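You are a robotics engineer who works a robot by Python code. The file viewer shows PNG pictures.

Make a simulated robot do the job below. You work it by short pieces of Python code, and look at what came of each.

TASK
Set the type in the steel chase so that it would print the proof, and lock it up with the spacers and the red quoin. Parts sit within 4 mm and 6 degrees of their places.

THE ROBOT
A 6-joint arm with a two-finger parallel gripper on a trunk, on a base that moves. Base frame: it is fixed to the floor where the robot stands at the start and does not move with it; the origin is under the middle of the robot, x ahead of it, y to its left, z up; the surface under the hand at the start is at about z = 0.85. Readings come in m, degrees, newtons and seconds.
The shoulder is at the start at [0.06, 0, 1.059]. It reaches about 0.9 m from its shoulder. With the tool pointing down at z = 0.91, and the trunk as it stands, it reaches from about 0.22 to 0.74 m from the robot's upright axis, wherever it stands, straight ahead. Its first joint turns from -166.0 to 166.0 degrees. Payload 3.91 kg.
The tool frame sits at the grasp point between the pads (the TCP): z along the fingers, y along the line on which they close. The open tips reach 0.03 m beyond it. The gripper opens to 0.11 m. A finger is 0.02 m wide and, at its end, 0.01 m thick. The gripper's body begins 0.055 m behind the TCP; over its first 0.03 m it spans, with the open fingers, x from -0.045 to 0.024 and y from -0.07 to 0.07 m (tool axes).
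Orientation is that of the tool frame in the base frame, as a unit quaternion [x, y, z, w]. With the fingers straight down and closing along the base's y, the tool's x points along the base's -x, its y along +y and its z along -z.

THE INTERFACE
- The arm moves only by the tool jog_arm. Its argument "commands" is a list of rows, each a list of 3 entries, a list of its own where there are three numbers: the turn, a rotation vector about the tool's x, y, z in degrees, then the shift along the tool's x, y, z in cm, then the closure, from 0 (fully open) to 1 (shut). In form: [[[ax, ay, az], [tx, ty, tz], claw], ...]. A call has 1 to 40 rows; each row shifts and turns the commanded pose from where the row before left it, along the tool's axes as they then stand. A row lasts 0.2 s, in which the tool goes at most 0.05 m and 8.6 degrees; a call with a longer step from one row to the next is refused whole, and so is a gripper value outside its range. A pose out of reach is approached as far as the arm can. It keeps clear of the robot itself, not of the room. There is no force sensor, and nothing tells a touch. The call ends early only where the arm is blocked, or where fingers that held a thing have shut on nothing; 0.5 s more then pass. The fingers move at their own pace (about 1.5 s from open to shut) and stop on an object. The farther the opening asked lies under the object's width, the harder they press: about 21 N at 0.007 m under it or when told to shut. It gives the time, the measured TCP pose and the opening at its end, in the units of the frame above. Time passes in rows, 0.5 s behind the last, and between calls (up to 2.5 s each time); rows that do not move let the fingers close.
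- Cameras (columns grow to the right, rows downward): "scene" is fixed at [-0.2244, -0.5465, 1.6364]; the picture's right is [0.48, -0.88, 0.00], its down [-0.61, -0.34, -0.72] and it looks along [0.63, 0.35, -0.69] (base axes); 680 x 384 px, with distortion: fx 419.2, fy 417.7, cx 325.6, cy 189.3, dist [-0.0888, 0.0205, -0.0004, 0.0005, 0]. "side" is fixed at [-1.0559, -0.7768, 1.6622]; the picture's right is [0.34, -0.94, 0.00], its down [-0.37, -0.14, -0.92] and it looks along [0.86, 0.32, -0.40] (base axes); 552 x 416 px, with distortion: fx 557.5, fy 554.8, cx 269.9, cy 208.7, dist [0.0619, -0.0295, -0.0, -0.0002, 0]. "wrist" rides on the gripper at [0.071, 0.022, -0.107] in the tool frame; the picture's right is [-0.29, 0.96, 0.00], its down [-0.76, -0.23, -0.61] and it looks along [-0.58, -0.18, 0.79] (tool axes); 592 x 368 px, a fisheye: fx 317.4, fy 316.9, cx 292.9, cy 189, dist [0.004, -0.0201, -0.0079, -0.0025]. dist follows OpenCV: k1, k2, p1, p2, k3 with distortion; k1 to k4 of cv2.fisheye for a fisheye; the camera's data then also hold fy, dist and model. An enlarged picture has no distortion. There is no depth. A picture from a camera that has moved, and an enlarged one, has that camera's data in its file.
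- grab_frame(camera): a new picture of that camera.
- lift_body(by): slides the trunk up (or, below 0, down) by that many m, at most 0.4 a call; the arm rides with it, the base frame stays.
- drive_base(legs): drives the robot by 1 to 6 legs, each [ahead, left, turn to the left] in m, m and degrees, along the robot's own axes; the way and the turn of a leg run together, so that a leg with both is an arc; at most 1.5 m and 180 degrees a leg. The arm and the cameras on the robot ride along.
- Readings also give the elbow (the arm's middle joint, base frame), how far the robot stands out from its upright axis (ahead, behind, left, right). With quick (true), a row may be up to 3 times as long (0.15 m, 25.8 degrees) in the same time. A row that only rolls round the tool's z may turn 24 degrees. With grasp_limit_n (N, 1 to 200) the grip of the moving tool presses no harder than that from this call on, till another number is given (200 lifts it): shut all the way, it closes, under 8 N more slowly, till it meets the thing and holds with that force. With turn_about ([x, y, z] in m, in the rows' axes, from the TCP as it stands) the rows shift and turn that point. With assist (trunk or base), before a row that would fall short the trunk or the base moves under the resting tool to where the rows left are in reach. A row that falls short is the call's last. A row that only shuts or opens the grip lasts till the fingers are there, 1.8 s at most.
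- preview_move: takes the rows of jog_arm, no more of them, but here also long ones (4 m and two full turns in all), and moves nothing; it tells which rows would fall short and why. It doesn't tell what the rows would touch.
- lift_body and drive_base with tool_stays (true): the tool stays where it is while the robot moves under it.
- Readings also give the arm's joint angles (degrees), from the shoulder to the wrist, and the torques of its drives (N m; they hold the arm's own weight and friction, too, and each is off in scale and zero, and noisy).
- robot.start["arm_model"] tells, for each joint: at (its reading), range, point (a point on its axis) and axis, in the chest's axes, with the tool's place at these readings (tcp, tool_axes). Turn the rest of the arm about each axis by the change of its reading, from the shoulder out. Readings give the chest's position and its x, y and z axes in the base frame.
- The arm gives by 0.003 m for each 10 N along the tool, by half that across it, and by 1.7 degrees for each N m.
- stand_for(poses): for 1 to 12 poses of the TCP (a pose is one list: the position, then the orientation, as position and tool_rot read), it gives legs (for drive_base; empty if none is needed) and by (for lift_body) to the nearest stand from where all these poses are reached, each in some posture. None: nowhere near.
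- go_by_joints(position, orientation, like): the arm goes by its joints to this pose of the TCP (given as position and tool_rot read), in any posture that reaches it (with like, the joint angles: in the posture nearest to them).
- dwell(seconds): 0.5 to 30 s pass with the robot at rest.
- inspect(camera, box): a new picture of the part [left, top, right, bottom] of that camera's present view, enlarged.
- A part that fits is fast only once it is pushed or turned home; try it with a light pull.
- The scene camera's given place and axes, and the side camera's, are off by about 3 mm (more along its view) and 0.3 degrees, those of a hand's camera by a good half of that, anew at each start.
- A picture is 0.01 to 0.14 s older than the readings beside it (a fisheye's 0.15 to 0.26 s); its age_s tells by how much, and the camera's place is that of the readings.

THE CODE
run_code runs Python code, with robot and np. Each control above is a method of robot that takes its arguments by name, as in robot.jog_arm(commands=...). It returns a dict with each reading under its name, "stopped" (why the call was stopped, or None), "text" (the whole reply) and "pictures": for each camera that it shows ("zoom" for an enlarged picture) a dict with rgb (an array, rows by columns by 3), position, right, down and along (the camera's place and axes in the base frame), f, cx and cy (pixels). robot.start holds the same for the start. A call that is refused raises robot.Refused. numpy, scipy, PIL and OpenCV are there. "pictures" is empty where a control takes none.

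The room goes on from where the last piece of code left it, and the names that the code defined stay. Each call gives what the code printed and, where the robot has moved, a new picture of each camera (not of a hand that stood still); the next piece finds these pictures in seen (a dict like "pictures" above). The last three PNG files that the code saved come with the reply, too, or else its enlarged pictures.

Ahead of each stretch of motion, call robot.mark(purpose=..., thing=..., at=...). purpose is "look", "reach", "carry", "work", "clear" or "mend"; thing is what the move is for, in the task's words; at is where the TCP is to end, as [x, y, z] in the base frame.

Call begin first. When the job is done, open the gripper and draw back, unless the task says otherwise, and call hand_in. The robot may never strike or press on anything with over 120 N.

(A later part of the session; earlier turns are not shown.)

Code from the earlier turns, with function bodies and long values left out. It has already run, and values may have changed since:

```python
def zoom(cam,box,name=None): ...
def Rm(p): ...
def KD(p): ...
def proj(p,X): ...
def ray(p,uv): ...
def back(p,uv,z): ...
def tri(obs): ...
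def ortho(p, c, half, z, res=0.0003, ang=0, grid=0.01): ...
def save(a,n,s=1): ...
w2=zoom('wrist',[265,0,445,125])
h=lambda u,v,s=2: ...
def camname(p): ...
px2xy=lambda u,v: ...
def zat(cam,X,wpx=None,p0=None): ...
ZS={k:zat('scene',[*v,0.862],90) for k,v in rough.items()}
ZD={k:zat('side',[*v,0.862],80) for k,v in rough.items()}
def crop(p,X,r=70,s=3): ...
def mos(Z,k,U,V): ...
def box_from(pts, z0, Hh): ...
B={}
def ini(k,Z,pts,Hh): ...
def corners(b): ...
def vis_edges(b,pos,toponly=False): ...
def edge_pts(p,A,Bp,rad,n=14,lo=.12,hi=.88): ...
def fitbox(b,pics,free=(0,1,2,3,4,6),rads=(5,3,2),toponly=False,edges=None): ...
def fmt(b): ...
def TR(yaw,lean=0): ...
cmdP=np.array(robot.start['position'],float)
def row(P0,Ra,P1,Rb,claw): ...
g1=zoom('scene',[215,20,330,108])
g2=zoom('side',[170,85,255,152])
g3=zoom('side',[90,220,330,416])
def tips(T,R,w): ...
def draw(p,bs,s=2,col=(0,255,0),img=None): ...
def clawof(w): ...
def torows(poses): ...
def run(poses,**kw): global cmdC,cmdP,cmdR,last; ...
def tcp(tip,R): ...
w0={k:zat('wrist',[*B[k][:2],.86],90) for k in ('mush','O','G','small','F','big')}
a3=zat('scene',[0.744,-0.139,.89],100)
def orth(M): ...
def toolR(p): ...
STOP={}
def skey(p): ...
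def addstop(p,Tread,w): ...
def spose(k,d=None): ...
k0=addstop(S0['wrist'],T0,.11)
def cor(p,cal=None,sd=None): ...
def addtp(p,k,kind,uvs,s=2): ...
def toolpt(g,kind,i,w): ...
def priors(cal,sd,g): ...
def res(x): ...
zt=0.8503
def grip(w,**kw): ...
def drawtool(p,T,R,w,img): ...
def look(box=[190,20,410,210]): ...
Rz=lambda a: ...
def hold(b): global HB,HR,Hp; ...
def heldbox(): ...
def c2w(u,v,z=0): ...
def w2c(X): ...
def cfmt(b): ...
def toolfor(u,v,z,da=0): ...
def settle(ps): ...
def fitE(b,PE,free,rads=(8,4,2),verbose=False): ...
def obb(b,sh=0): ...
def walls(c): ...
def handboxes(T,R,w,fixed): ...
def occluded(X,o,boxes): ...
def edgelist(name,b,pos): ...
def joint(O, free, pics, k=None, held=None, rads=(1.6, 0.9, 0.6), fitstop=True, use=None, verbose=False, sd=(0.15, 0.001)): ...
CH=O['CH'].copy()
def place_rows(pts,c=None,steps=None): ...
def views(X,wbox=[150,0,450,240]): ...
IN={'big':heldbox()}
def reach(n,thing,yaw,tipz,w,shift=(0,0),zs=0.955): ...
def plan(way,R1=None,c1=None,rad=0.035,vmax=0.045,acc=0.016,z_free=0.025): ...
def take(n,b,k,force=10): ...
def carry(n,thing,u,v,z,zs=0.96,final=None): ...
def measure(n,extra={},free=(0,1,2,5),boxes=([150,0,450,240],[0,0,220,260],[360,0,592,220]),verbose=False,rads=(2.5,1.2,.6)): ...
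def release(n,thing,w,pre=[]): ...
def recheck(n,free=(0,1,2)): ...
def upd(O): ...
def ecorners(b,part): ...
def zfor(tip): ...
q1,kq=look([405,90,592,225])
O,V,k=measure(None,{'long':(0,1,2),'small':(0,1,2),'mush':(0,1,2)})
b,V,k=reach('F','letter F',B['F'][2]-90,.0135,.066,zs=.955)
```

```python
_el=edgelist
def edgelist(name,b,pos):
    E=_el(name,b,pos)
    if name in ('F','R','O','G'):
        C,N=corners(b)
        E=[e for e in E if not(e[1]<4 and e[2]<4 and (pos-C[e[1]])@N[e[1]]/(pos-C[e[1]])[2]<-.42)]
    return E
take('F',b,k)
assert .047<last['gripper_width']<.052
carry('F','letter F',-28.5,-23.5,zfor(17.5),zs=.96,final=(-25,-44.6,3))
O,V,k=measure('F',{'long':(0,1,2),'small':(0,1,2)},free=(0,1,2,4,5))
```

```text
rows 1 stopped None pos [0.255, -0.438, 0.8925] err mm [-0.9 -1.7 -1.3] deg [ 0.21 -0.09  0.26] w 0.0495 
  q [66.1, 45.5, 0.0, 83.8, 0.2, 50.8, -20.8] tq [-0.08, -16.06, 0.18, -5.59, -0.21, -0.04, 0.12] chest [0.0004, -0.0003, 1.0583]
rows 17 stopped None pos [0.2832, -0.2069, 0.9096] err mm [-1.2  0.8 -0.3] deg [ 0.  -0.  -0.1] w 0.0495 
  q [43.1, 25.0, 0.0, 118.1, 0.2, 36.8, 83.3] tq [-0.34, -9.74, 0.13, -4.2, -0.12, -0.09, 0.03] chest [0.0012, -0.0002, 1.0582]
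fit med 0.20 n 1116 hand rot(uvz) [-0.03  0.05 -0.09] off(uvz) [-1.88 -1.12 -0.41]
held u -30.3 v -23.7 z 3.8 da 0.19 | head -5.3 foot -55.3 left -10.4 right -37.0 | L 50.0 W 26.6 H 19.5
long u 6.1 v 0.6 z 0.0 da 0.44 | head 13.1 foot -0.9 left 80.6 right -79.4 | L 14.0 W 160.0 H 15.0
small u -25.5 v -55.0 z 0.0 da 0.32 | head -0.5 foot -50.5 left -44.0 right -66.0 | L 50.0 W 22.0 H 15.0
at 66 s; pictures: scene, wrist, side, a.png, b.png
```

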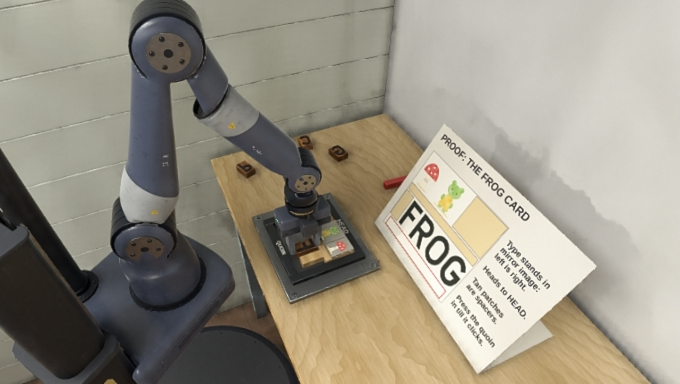

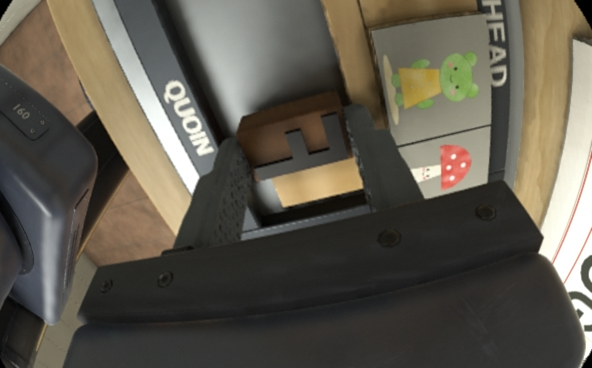

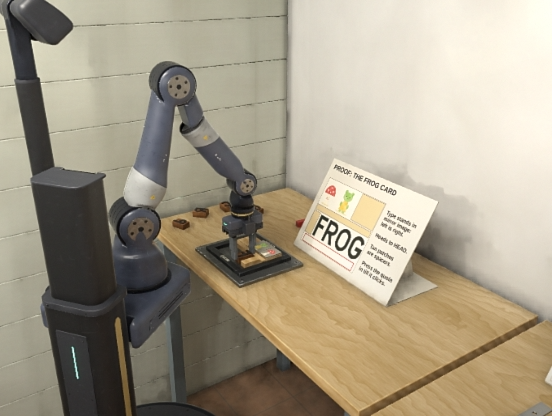

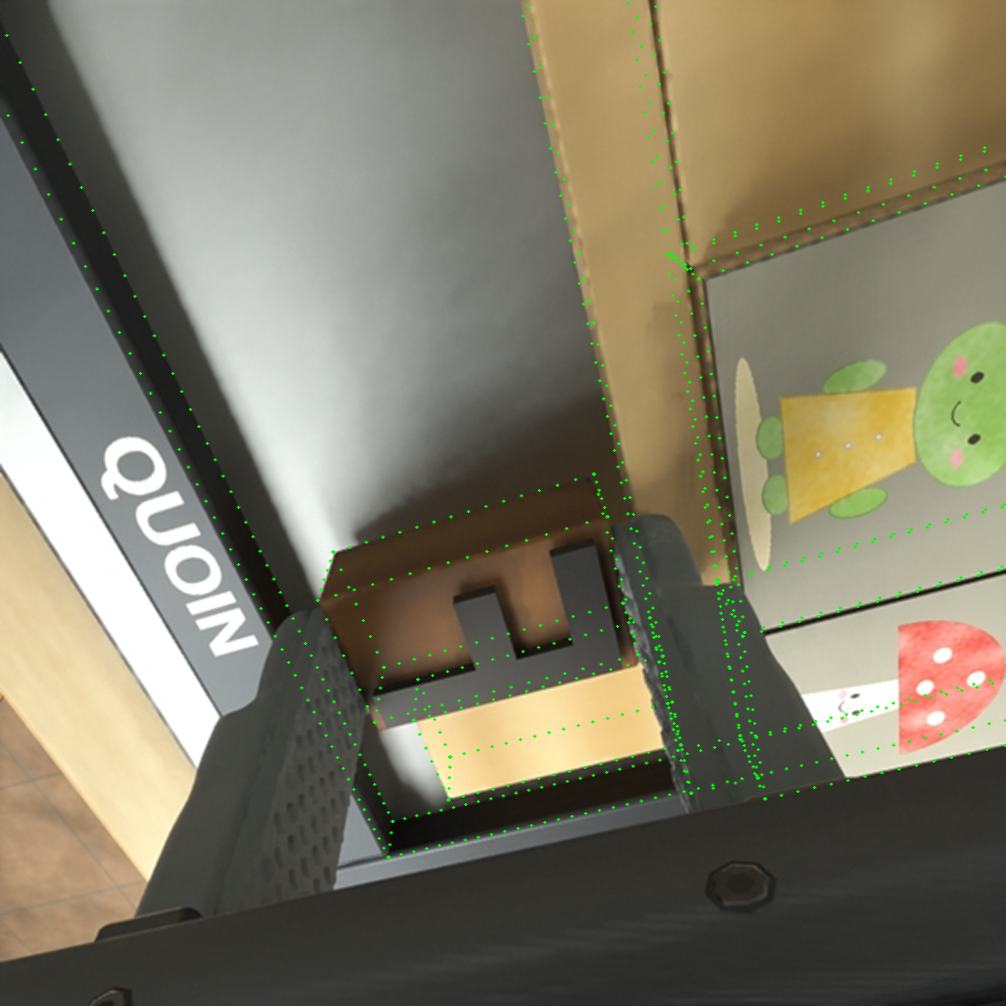

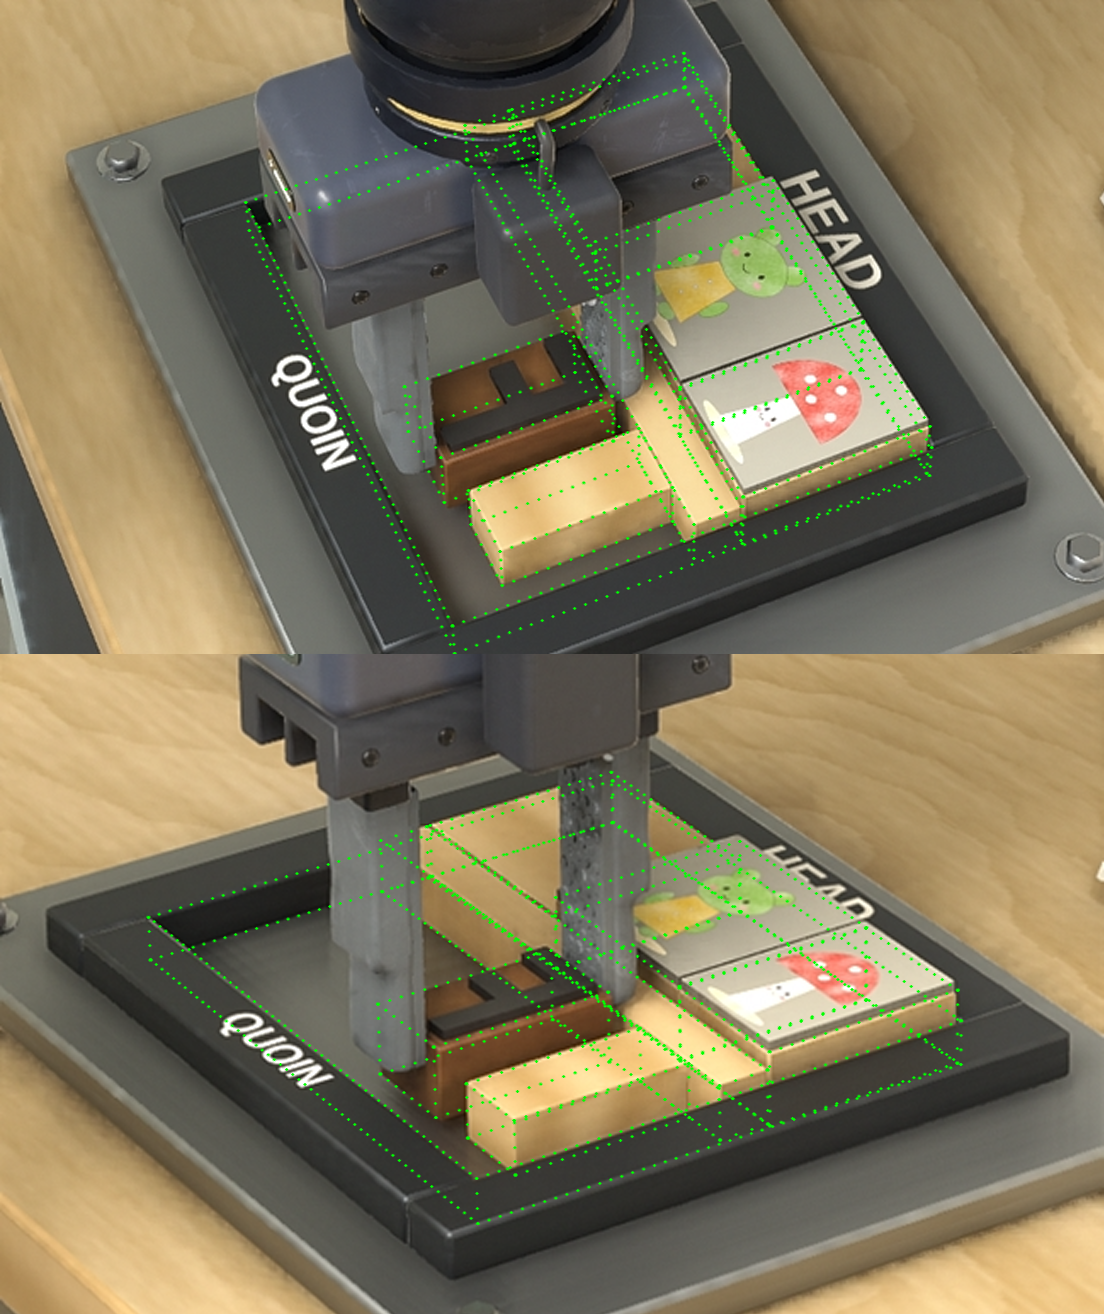

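```python
O=joint({'CH':CH,**IN,'F':heldbox()},{'long':(0,1,2),'small':(0,1,2)},V,k,'F',rads=(.8,.5)); print(cfmt(O['_true'])); upd(O)
zz=zfor(17.0); print(zz)
run(settle(place_rows([(-27,-29,zz+.3),(-26.5,-42,zz),(-25.4,-44.9,zz)],steps=[2,3,2])))
IN['small'][:2]=c2w(-25.5,-70)[:2]
O,V,k=measure('F',{'long':(0,1,2),'small':(0,1,2)},free=(),rads=(2,1,.5))
```

```text
fit med 0.20 n 1099 hand rot(uvz) [-0.02  0.01 -0.1 ] off(uvz) [-1.92 -1.15 -0.4 ]
u -30.4 v -24.7 z 4.1 da -0.10 | head -5.4 foot -55.4 left -10.3 right -39.0 | L 50.0 W 28.7 H 19.5
3.606300265234104
rows 9 stopped None pos [0.276, -0.2271, 0.9087] err mm [-0.4 -0.2 -0.7] deg [ 0.26  0.   -0.05] w 0.0495 
  q [46.6, 26.0, 0.0, 116.4, 0.3, 37.8, 79.6] tq [0.1, -10.85, 0.32, -5.79, -0.23, -0.76, 0.11] chest [0.001, 0.0001, 1.0582]
fit med 0.20 n 843 hand rot(uvz) [-0.06  0.2  -0.07] off(uvz) [-1.37 -0.2   0.01]
held u -26.9 v -45.1 z 3.6 da -0.07 | head -1.9 foot -51.9 left -30.8 right -59.5 | L 50.0 W 28.7 H 19.5
long u 6.5 v 0.5 z 0.0 da 0.33 | head 13.5 foot -0.5 left 80.5 right -79.5 | L 14.0 W 160.0 H 15.0
small u -25.6 v -70.2 z 0.0 da -0.08 | head -0.6 foot -50.6 left -59.2 right -81.2 | L 50.0 W 22.0 H 15.0
at 68 s; pictures: scene, wrist, side, a.png, b.png
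```

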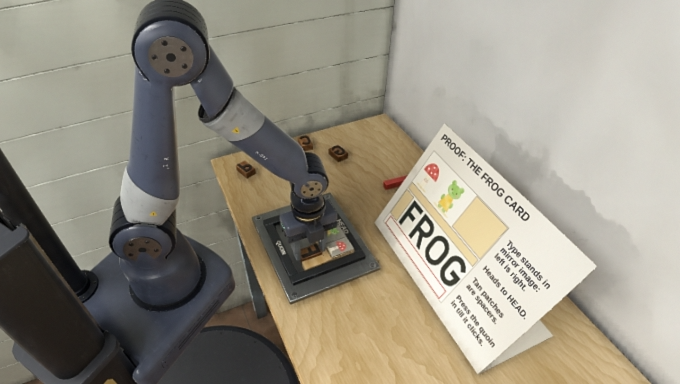

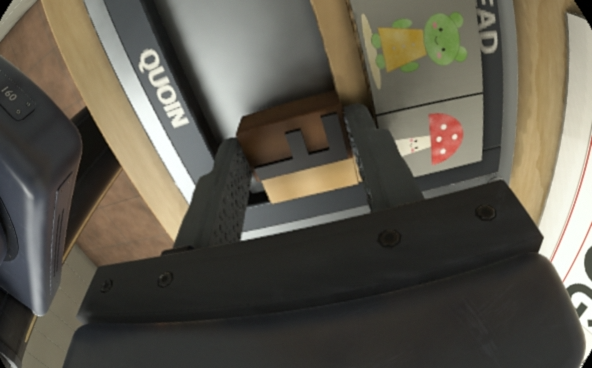

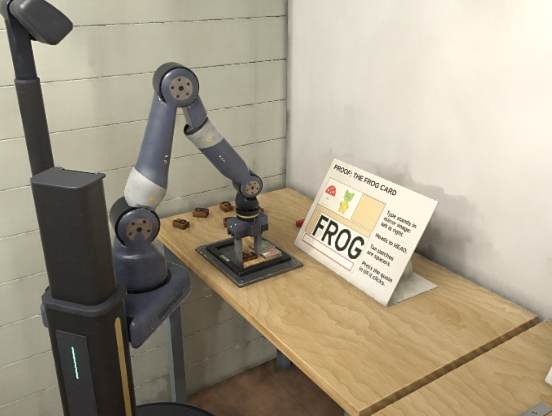

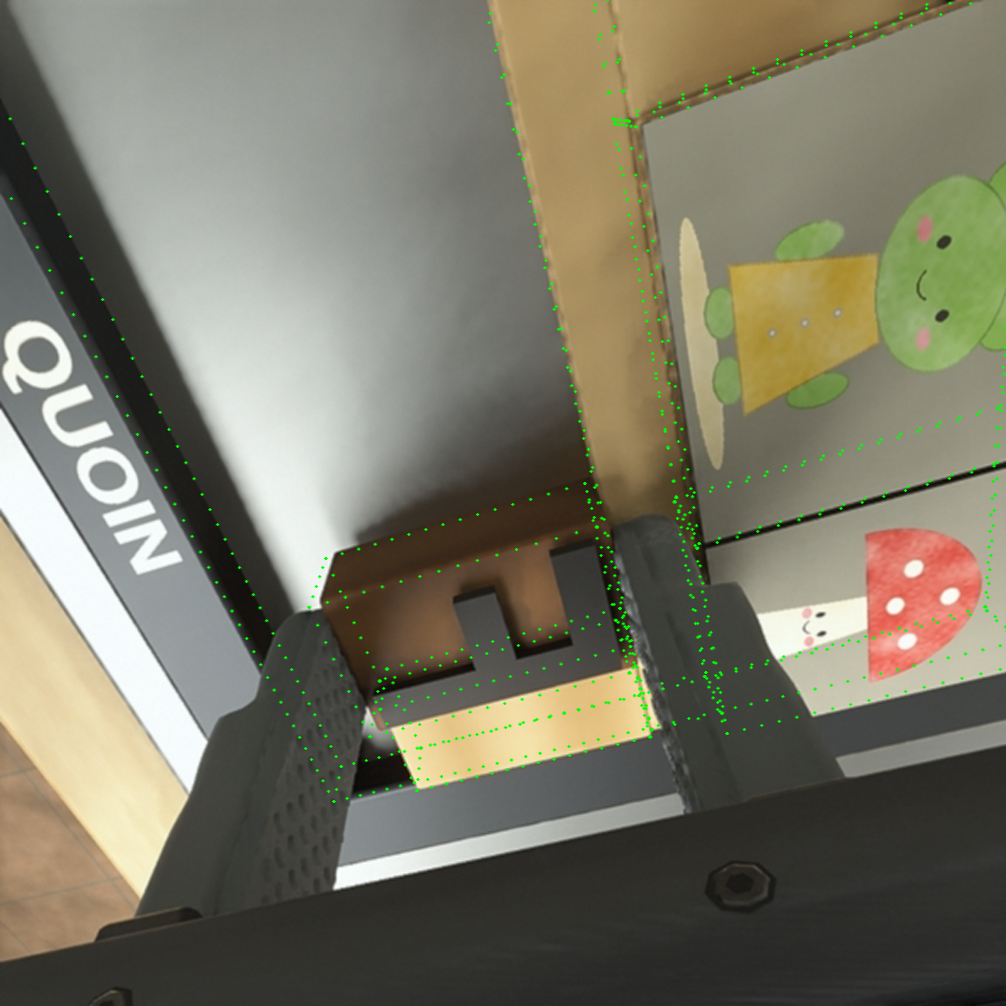

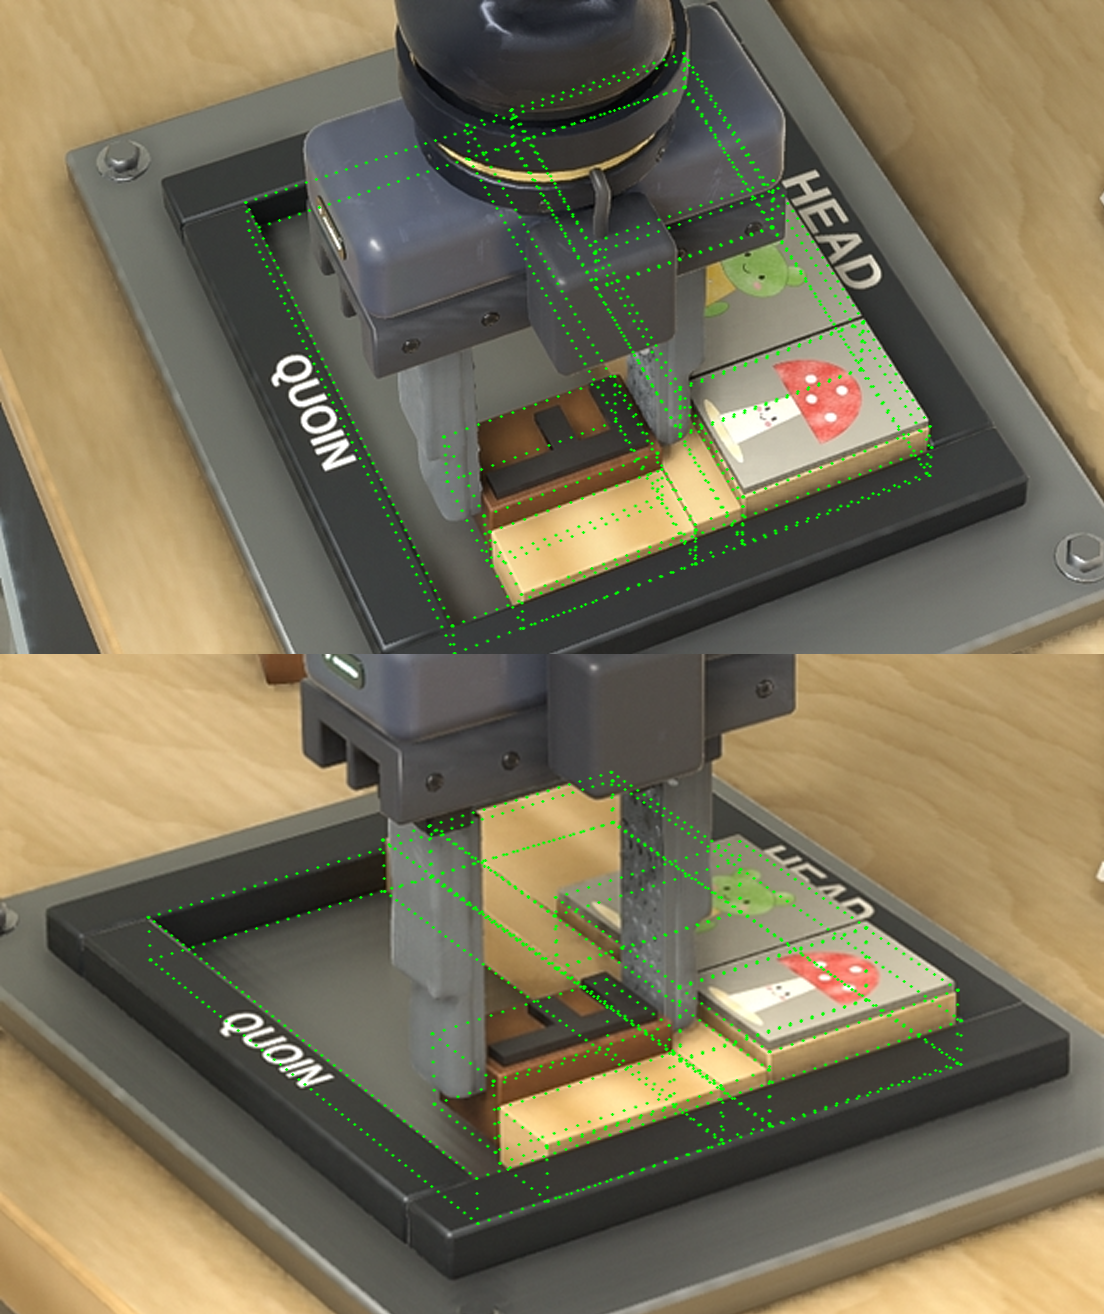

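```python
hb=heldbox(); hb[[0,1,5]]+=Rz(CH[2]).apply([.00192,.00115,.0004])
STOP[k]['d']=np.zeros(6)
O=joint({'CH':CH,**IN,'F':hb},{'long':(0,1,2),'small':(0,1,2),'mush':(0,1,2),'frog':(0,1,2),'big':(0,1,2)},V,k,'F',rads=(2,.8,.5)); print(cfmt(O['_true']))
for n in IN: print(n,cfmt(O[n]))
OFF=np.zeros(3)
def toolfor(u,v,z,da=0):
    R=Rz(CH[2]+da)*HR.inv(); return c2w(u,v,z)-R.apply(Hp)-OFF,R
def upd(O,n=None):
    global OFF
    for m in IN: IN[m]=O[m]
    if n:
        b=O[n].copy(); OFF=O['_true'][[0,1,5]]-b[[0,1,5]]; hold(b)
def release(n,thing,w,pre=[]):
    if pre: run(pre)
    robot.mark(purpose='clear',thing=thing,at=list(cmdP+[0,0,.04]))
    grip(w); b=heldbox(); b[:2]+=OFF[:2]; b[5]=CH[5]; IN[n]=b
upd(O,'F')
```

```text
fit med 0.19 n 867 hand rot(uvz) [ 0.    0.02 -0.13] off(uvz) [-1.63 -0.26 -0.05]
u -25.1 v -44.0 z 4.0 da -0.13 | head -0.1 foot -50.1 left -29.6 right -58.4 | L 50.0 W 28.7 H 19.5
big u 41.9 v 49.9 z 0.0 da 0.08 | head 69.9 foot 13.9 left 80.9 right 18.9 | L 56.0 W 62.0 H 15.0
long u 6.5 v 0.5 z 0.0 da 0.37 | head 13.5 foot -0.5 left 80.5 right -79.5 | L 14.0 W 160.0 H 15.0
frog u 41.6 v -11.2 z 0.0 da 0.11 | head 69.6 foot 13.6 left 17.8 right -40.2 | L 56.0 W 58.0 H 20.5
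mush u 41.7 v -59.9 z 0.0 da 0.13 | head 69.7 foot 13.7 left -39.9 right -79.9 | L 56.0 W 40.0 H 20.5
small u -25.5 v -70.0 z 0.0 da -0.23 | head -0.5 foot -50.5 left -59.0 right -81.0 | L 50.0 W 22.0 H 15.0
at 68 s; pictures: none, as the robot has not moved
```

```python
print('wall',Rz(CH[2]).inv().apply(back(cor(g3),[h(455,748),h(830,588)],0)).round(3),'R',Rz(CH[2]).inv().apply([*B['R'][:2],0]).round(3))
assert Rz(CH[2]).inv().apply(back(cor(g3),[h(455,748)],0))[0,1]>.55
release('F','letter F',.0535)
O,V,k=measure(None,{'long':(0,1,2),'small':(0,1,2),'F':(0,1,2)},rads=(2,.8,.5)); upd(O)
b=recheck('R',(0,1,2,3,4,6)); assert np.linalg.norm(b[:2]-B['R'][:2])<.0015
b,V,k=reach('R','letter R',B['R'][2]-90,.0138,.066,zs=.96)
```

```text
wall [[0.344 0.481 0.   ]
 [0.791 0.477 0.   ]] R [0.411 0.392 0.   ]
Traceback (most recent call last):
  File "code41", line 3, in <module>
    assert Rz(CH[2]).inv().apply(back(cor(g3),[h(455,748)],0))[0,1]>.55
           ^^^^^^^^^^^^^^^^^^^^^^^^^^^^^^^^^^^^^^^^^^^^^^^^^^^^^^^^^^^^
AssertionError
at 68 s; pictures: none, as the robot has not moved
```

```python
Ri=Rz(CH[2]).inv()
for p,uv in ((a3,h(933,60)),(g1,h(1300,10))):
    o=Ri.apply(cor(p)['position']); d=Ri.apply(ray(cor(p),uv)[0]); print([(o+d*(v-o[1])/d[1]).round(3) for v in (.46,.48,.50)])
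print('table corner',Ri.apply(back(cor(a3),[h(953,132)],zt)).round(3))
# plank joints: same height from both cameras only at the true wall distance
for v in (.44,.46,.48,.50):
    out=[]
    for p,uv in ((g1,h(10,660)),(g1,h(1350,372)),(g2,h(10,388)),(g2,h(1090,238)),(g2,h(1090,715))):
        o=Ri.apply(cor(p)['position']); d=Ri.apply(ray(cor(p),uv)[0]); out.append(round(float((o+d*(v-o[1])/d[1])[2]),4))
    print(v,out)
R=TR(6.6); T=np.array([*B['R'][:2],.894])
print('hand max v',max(Ri.apply(T+R.apply([x,y,-.07]))[1] for x,y in ((-.024,.06),(-.045,.035),(.024,.06),(.09,.04))))
```

```text
[array([0.831, 0.46 , 0.861]), array([0.845, 0.48 , 0.846]), array([0.858, 0.5  , 0.831])]
[array([0.672, 0.46 , 1.19 ]), array([0.682, 0.48 , 1.182]), array([0.693, 0.5  , 1.173])]
table corner [[0.829 0.444 0.85 ]]
0.44 [1.0713, 1.0709, 1.2109, 1.2071, 1.0634]
0.46 [1.0601, 1.0597, 1.2055, 1.2017, 1.0563]
0.48 [1.0489, 1.0485, 1.2002, 1.1963, 1.0492]
0.5 [1.0377, 1.0372, 1.1949, 1.1909, 1.0422]
hand max v 0.4521809134873296
at 68 s; pictures: none, as the robot has not moved
```

```python
release('F','letter F',.0535)
O,V,k=measure(None,{'long':(0,1,2),'small':(0,1,2),'F':(0,1,2)},rads=(2,.8,.5)); upd(O)
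b=recheck('R',(0,1,2,3,4,6)); assert np.linalg.norm(b[:2]-B['R'][:2])<.0015
b,V,k=reach('R','letter R',B['R'][2]-90,.0138,.066,zs=.96)
```

```text
rows 1 stopped None pos [0.2749, -0.2285, 0.9082] err mm [-1.5 -1.6 -1.2] deg [-0.1  -0.31 -0.1 ] w 0.0535 
  q [46.6, 26.0, 0.0, 116.6, 0.1, 37.2, 79.8] tq [-0.17, -10.56, 0.26, -4.3, -0.11, -0.13, 0.16] chest [0.0012, -0.0002, 1.0582]
fit med 0.21 n 856 hand rot(uvz) [-0.25 -0.25 -0.03] off(uvz) [-0.31 -0.13 -0.17]
long u 6.5 v 0.3 z 0.0 da 0.37 | head 13.5 foot -0.5 left 80.3 right -79.7 | L 14.0 W 160.0 H 15.0
small u -25.5 v -69.5 z 0.0 da 0.01 | head -0.5 foot -50.5 left -58.5 right -80.5 | L 50.0 W 22.0 H 15.0
F u -25.0 v -43.2 z 0.0 da -0.27 | head -0.0 foot -50.0 left -28.8 right -57.5 | L 50.0 W 28.7 H 19.5
fit med 0.05 n 46 hand rot(uvz) [-0.25 -0.25 -0.03] off(uvz) [-0.31 -0.13 -0.17]
recheck R xy 0.5616 0.0710 ang 96.6 L 49.8 W 35.1 z0 0.8503 H 19.6 shift mm [-1.9 -0.4]
Traceback (most recent call last):
  File "code43", line 4, in <module>
    b=recheck('R',(0,1,2,3,4,6)); assert np.linalg.norm(b[:2]-B['R'][:2])<.0015
                                         ^^^^^^^^^^^^^^^^^^^^^^^^^^^^^^^^^^^^^^
AssertionError
at 69 s; pictures: scene, wrist, side, a.png, b.png
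```

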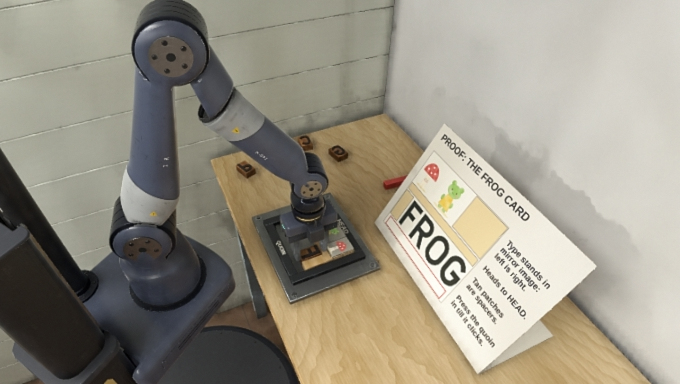

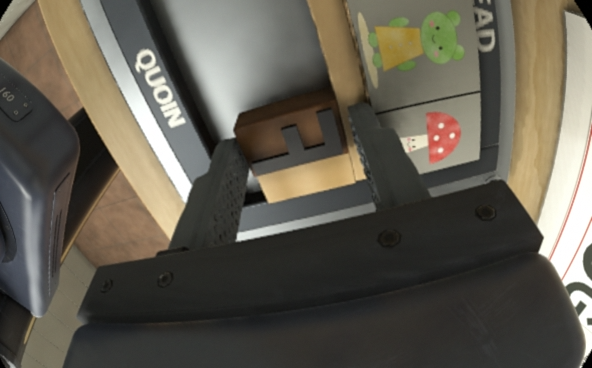

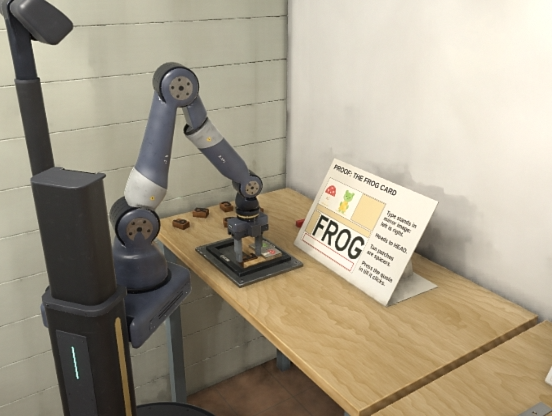

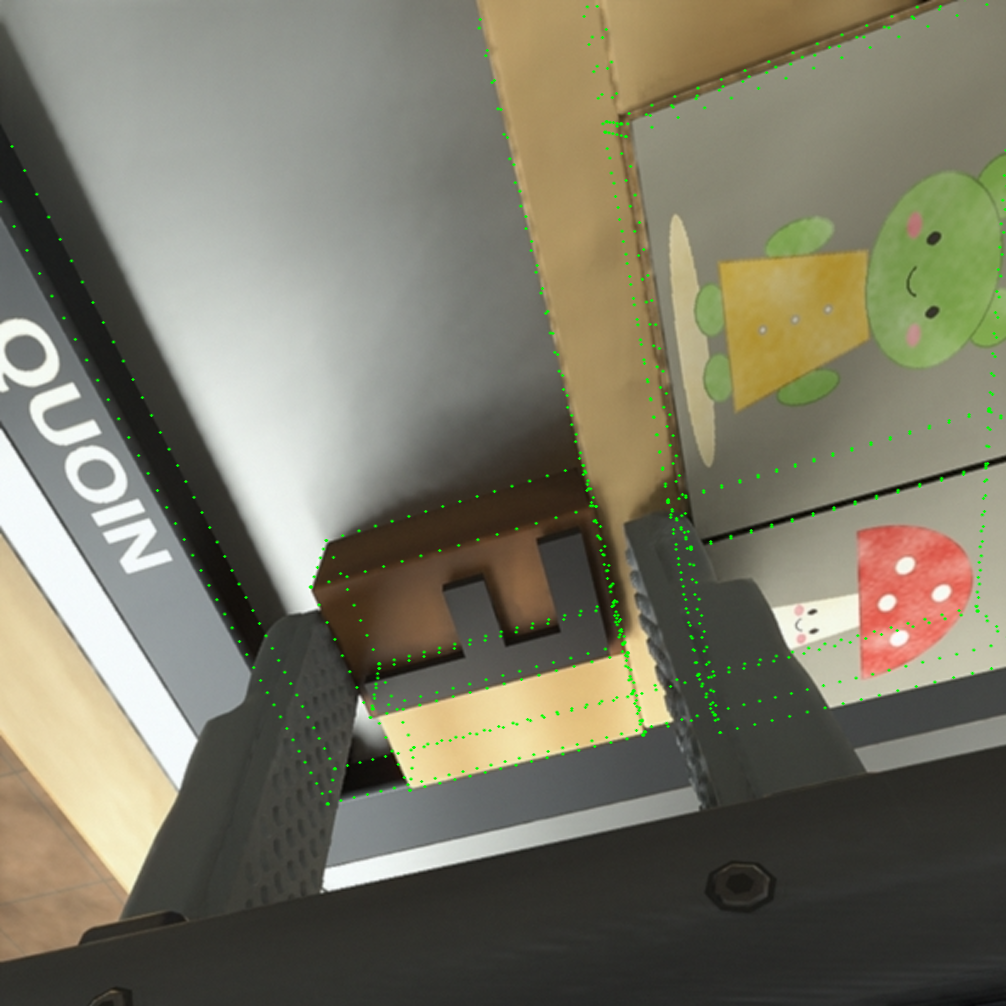

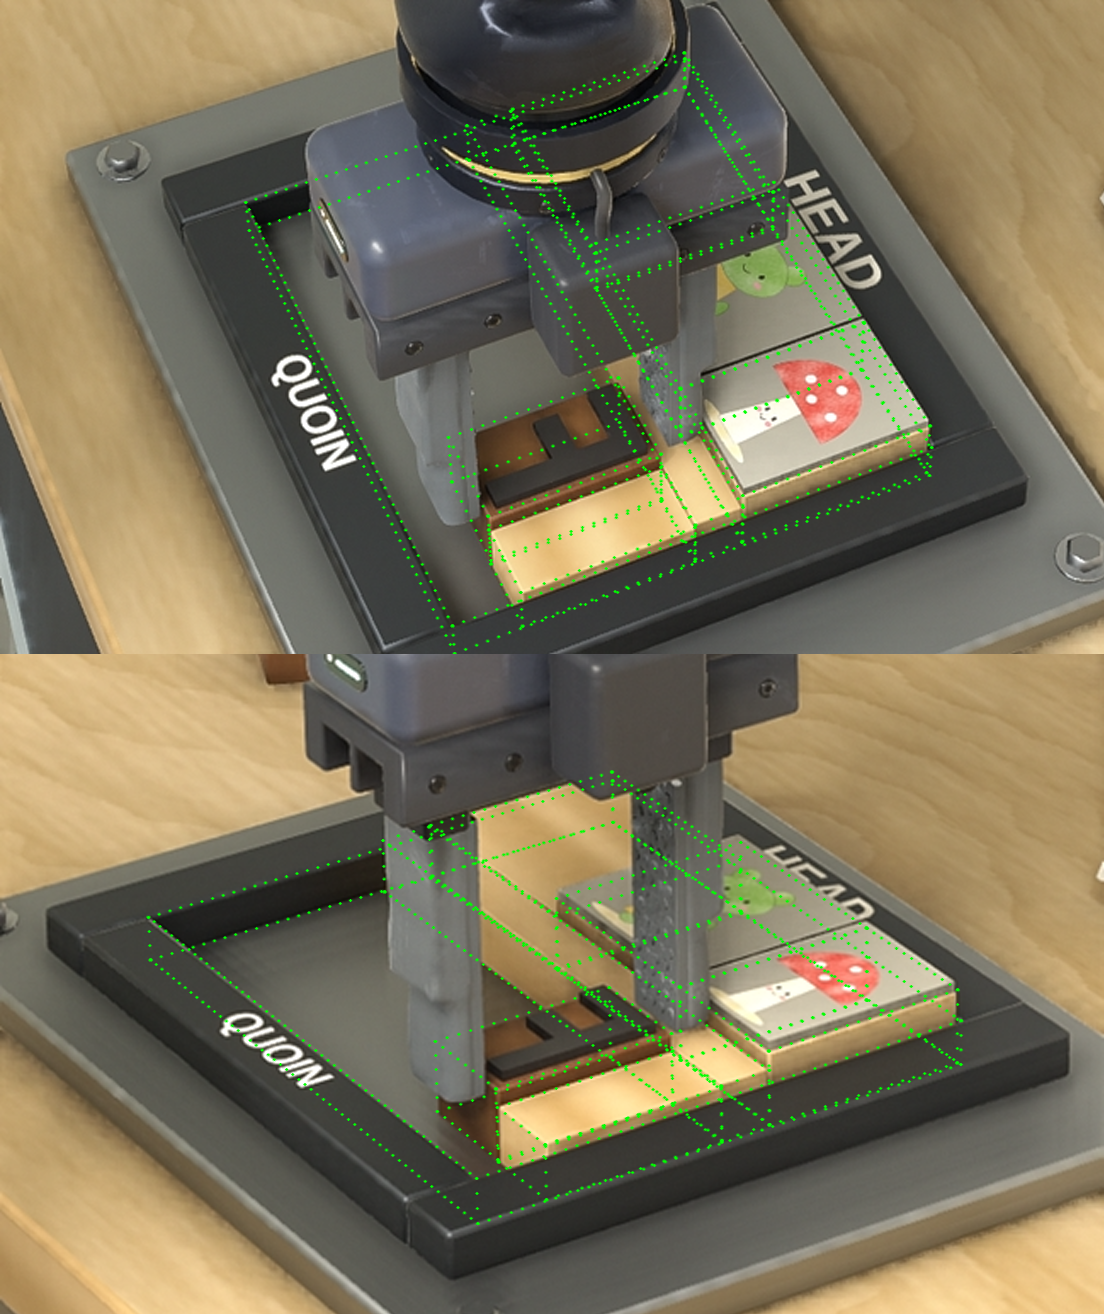

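```python
for n in 'FROG':
    pp=[ZS[n],ZD[n]]+([w0[n]] if n in w0 else [w2]); bb_=B[n].copy()
    if n=='O': bb_[4]=.038
    o=joint({n:bb_},{n:(0,1,2,3,4,6)},pp,k0,fitstop=False,rads=(1.5,.8,.5)); print(n,fmt(o[n]))
b,V,k=reach('R','letter R',B['R'][2]-90,.0138,.066,zs=.96)
o=joint({'R':b},{'R':(0,1,2,3,4,6)},V,k,rads=(1,.5)); print(fmt(o['R']))
save(draw(V[1],[b]),'b')
```

```text
fit med 0.15 n 149 hand rot(uvz) [-0.01 -0.04 -0.  ] off(uvz) [ 0.25 -0.34 -0.1 ]
F xy 0.2558 -0.4363 ang 44.4 L 49.9 W 29.1 z0 0.8503 H 19.5
fit med 0.18 n 120 hand rot(uvz) [-0.01 -0.04 -0.  ] off(uvz) [ 0.25 -0.34 -0.1 ]
R xy 0.5621 0.0709 ang 96.7 L 49.6 W 35.2 z0 0.8503 H 19.6
fit med 0.15 n 141 hand rot(uvz) [-0.01 -0.04 -0.  ] off(uvz) [ 0.25 -0.34 -0.1 ]
O xy 0.5250 -0.0611 ang 121.3 L 49.8 W 37.7 z0 0.8503 H 19.8
fit med 0.14 n 131 hand rot(uvz) [-0.01 -0.04 -0.  ] off(uvz) [ 0.25 -0.34 -0.1 ]
G xy 0.6475 -0.1030 ang 65.0 L 50.0 W 35.6 z0 0.8503 H 19.6
rows 23 stopped None pos [0.5619, 0.0724, 0.8937] err mm [-1.6  1.  -0.4] deg [-0.11 -0.01 -0.08] w 0.0651 
  q [-8.0, 48.5, 0.0, 77.7, 0.0, 53.7, 1.6] tq [-0.15, -18.1, -0.21, -5.51, -0.07, -0.13, 0.05] chest [0.0021, 0.0002, 1.0587]
fit med 0.12 n 128 hand rot(uvz) [0.02 0.   0.  ] off(uvz) [-0.67  0.45  0.02]
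xy 0.5630 0.0712 ang 96.7 L 50.0 W 36.7 z0 0.8503 H 19.5
in tool mm [ 0.3 -1.  43.8]
fit med 0.18 n 131 hand rot(uvz) [ 0.    0.02 -0.  ] off(uvz) [-0.57  0.3   0.08]
xy 0.5630 0.0711 ang 96.7 L 49.8 W 36.7 z0 0.8503 H 20.1
at 74 s; pictures: scene, wrist, side, a.png, b.png
```

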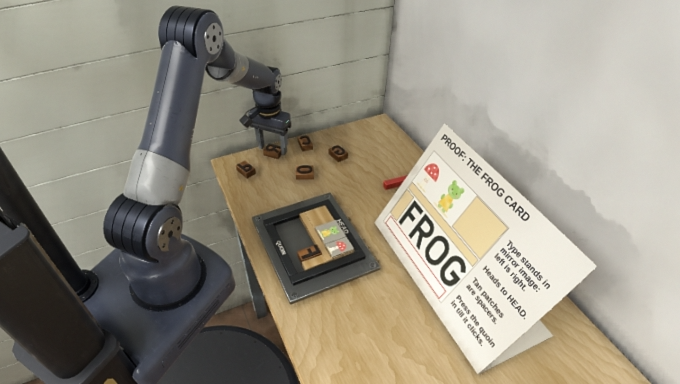

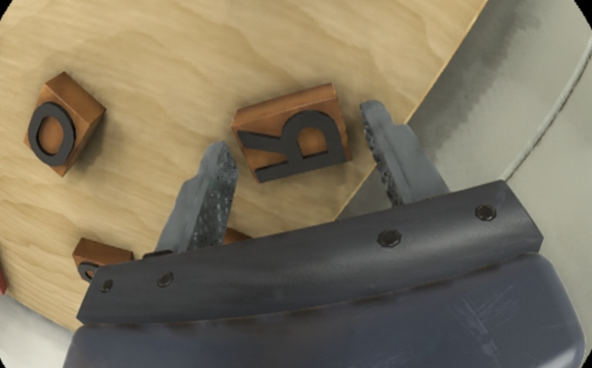

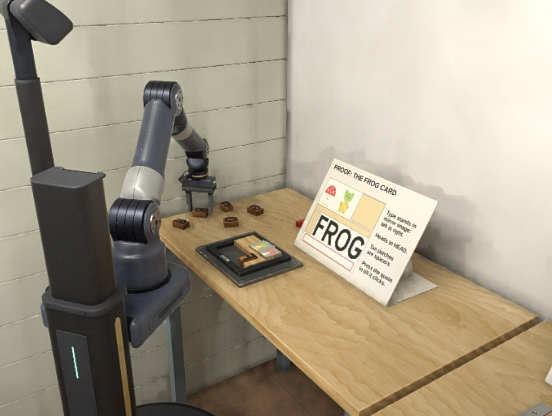

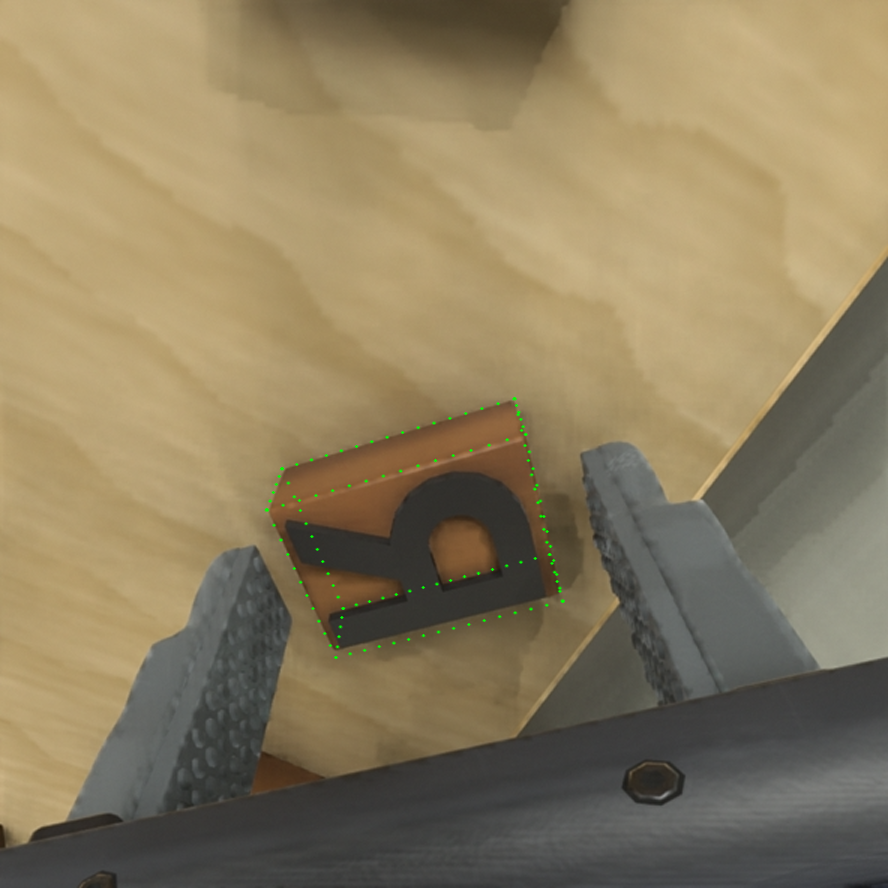

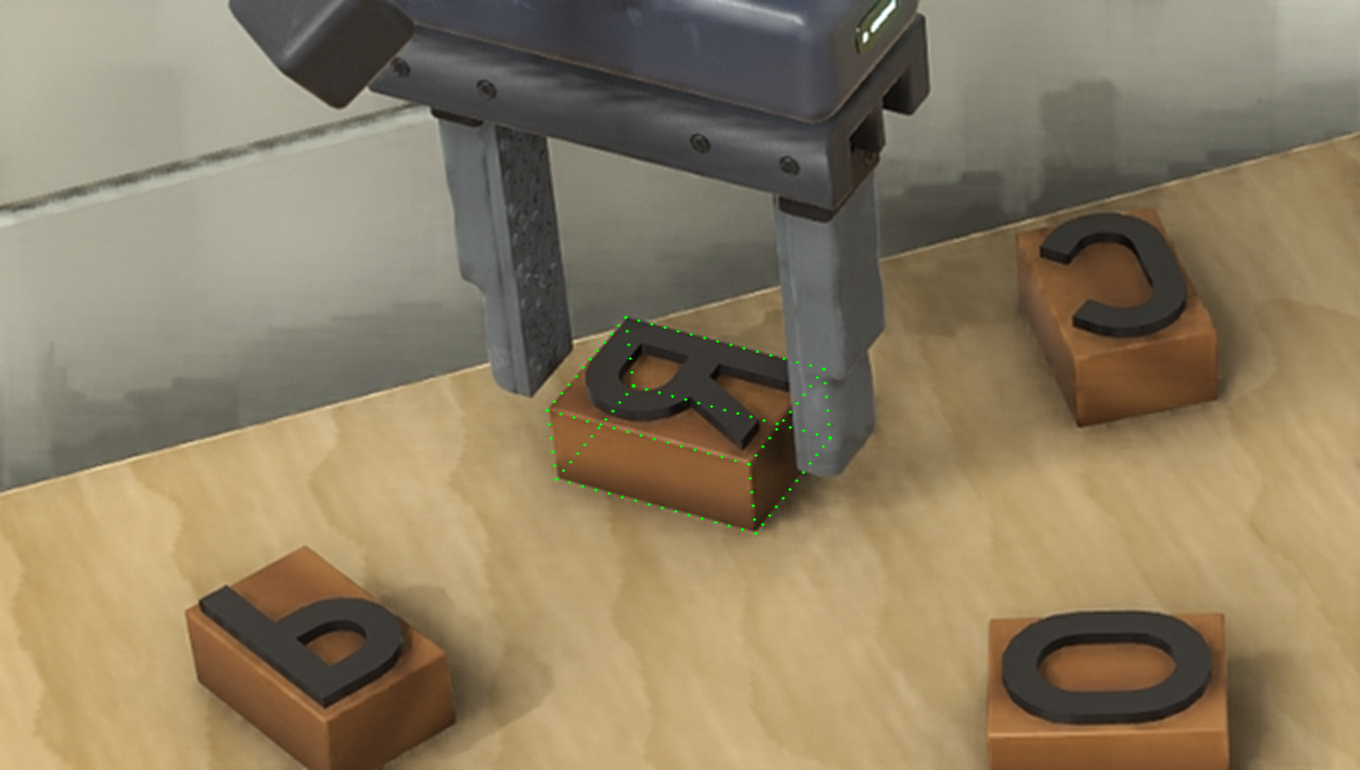

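```python
B['O'][[0,1,2,4]]=0.5250,-0.0611,121.3,.0378; B['G'][[0,1,2,4]]=0.6475,-0.1030,65.0,.0358; B['R'][[0,1,2,4]]=0.5621,0.0709,96.7,.0353; IN['F'][4]=.0291
b=joint({'R':B['R']},{'R':(0,1,2)},V,k,rads=(1,.5))['R']; print(fmt(b))
take('R',b,k)
assert .047<last['gripper_width']<.052
OFF0=Rz(CH[2]).apply([-.0009,-.0012,0]); OFF=OFF0.copy()
carry('R','letter R',-29,-6.5,zfor(17.3),zs=.965,final=(-25,-12.2,3))
O,V,k=measure('R',{'long':(0,1,2),'small':(0,1,2),'F':(0,1,2)},free=(),rads=(2,.8,.5))
```

```text
fit med 0.12 n 125 hand rot(uvz) [ 0.02  0.   -0.  ] off(uvz) [-0.68  0.42  0.05]
xy 0.5623 0.0711 ang 96.7 L 50.0 W 35.3 z0 0.8503 H 19.5
rows 1 stopped None pos [0.5623, 0.0721, 0.8939] err mm [-1.2  0.7 -0.2] deg [-0.11 -0.01 -0.08] w 0.0494 
  q [-8.0, 48.5, 0.0, 77.6, -0.1, 53.9, 1.6] tq [-0.75, -17.55, 0.02, -6.12, -0.11, 0.04, 0.11] chest [0.0022, 0.0003, 1.0587]
rows 23 stopped None pos [0.2941, -0.1946, 0.9093] err mm [-0.9 -0.7 -0.4] deg [-0.15 -0.21 -0.1 ] w 0.0494 
  q [39.8, 24.9, 0.0, 118.1, 0.0, 36.8, 86.8] tq [-0.41, -9.08, 0.26, -4.22, -0.07, -0.11, 0.11] chest [-0.0001, 0.0005, 1.058]
fit med 0.20 n 907 hand rot(uvz) [-0.11 -0.1  -0.15] off(uvz) [-0.9   0.71  0.73]
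held u -28.9 v -4.7 z 4.2 da -0.15 | head -3.9 foot -53.9 left 13.0 right -22.3 | L 50.0 W 35.3 H 19.5
long u 6.6 v 0.8 z 0.0 da 0.36 | head 13.6 foot -0.4 left 80.8 right -79.2 | L 14.0 W 160.0 H 15.0
small u -25.4 v -69.7 z 0.0 da 0.08 | head -0.4 foot -50.4 left -58.7 right -80.7 | L 50.0 W 22.0 H 15.0
F u -25.3 v -41.6 z 0.0 da -0.14 | head -0.3 foot -50.3 left -27.0 right -56.1 | L 50.0 W 29.1 H 19.5
at 81 s; pictures: scene, wrist, side, a.png, b.png
```

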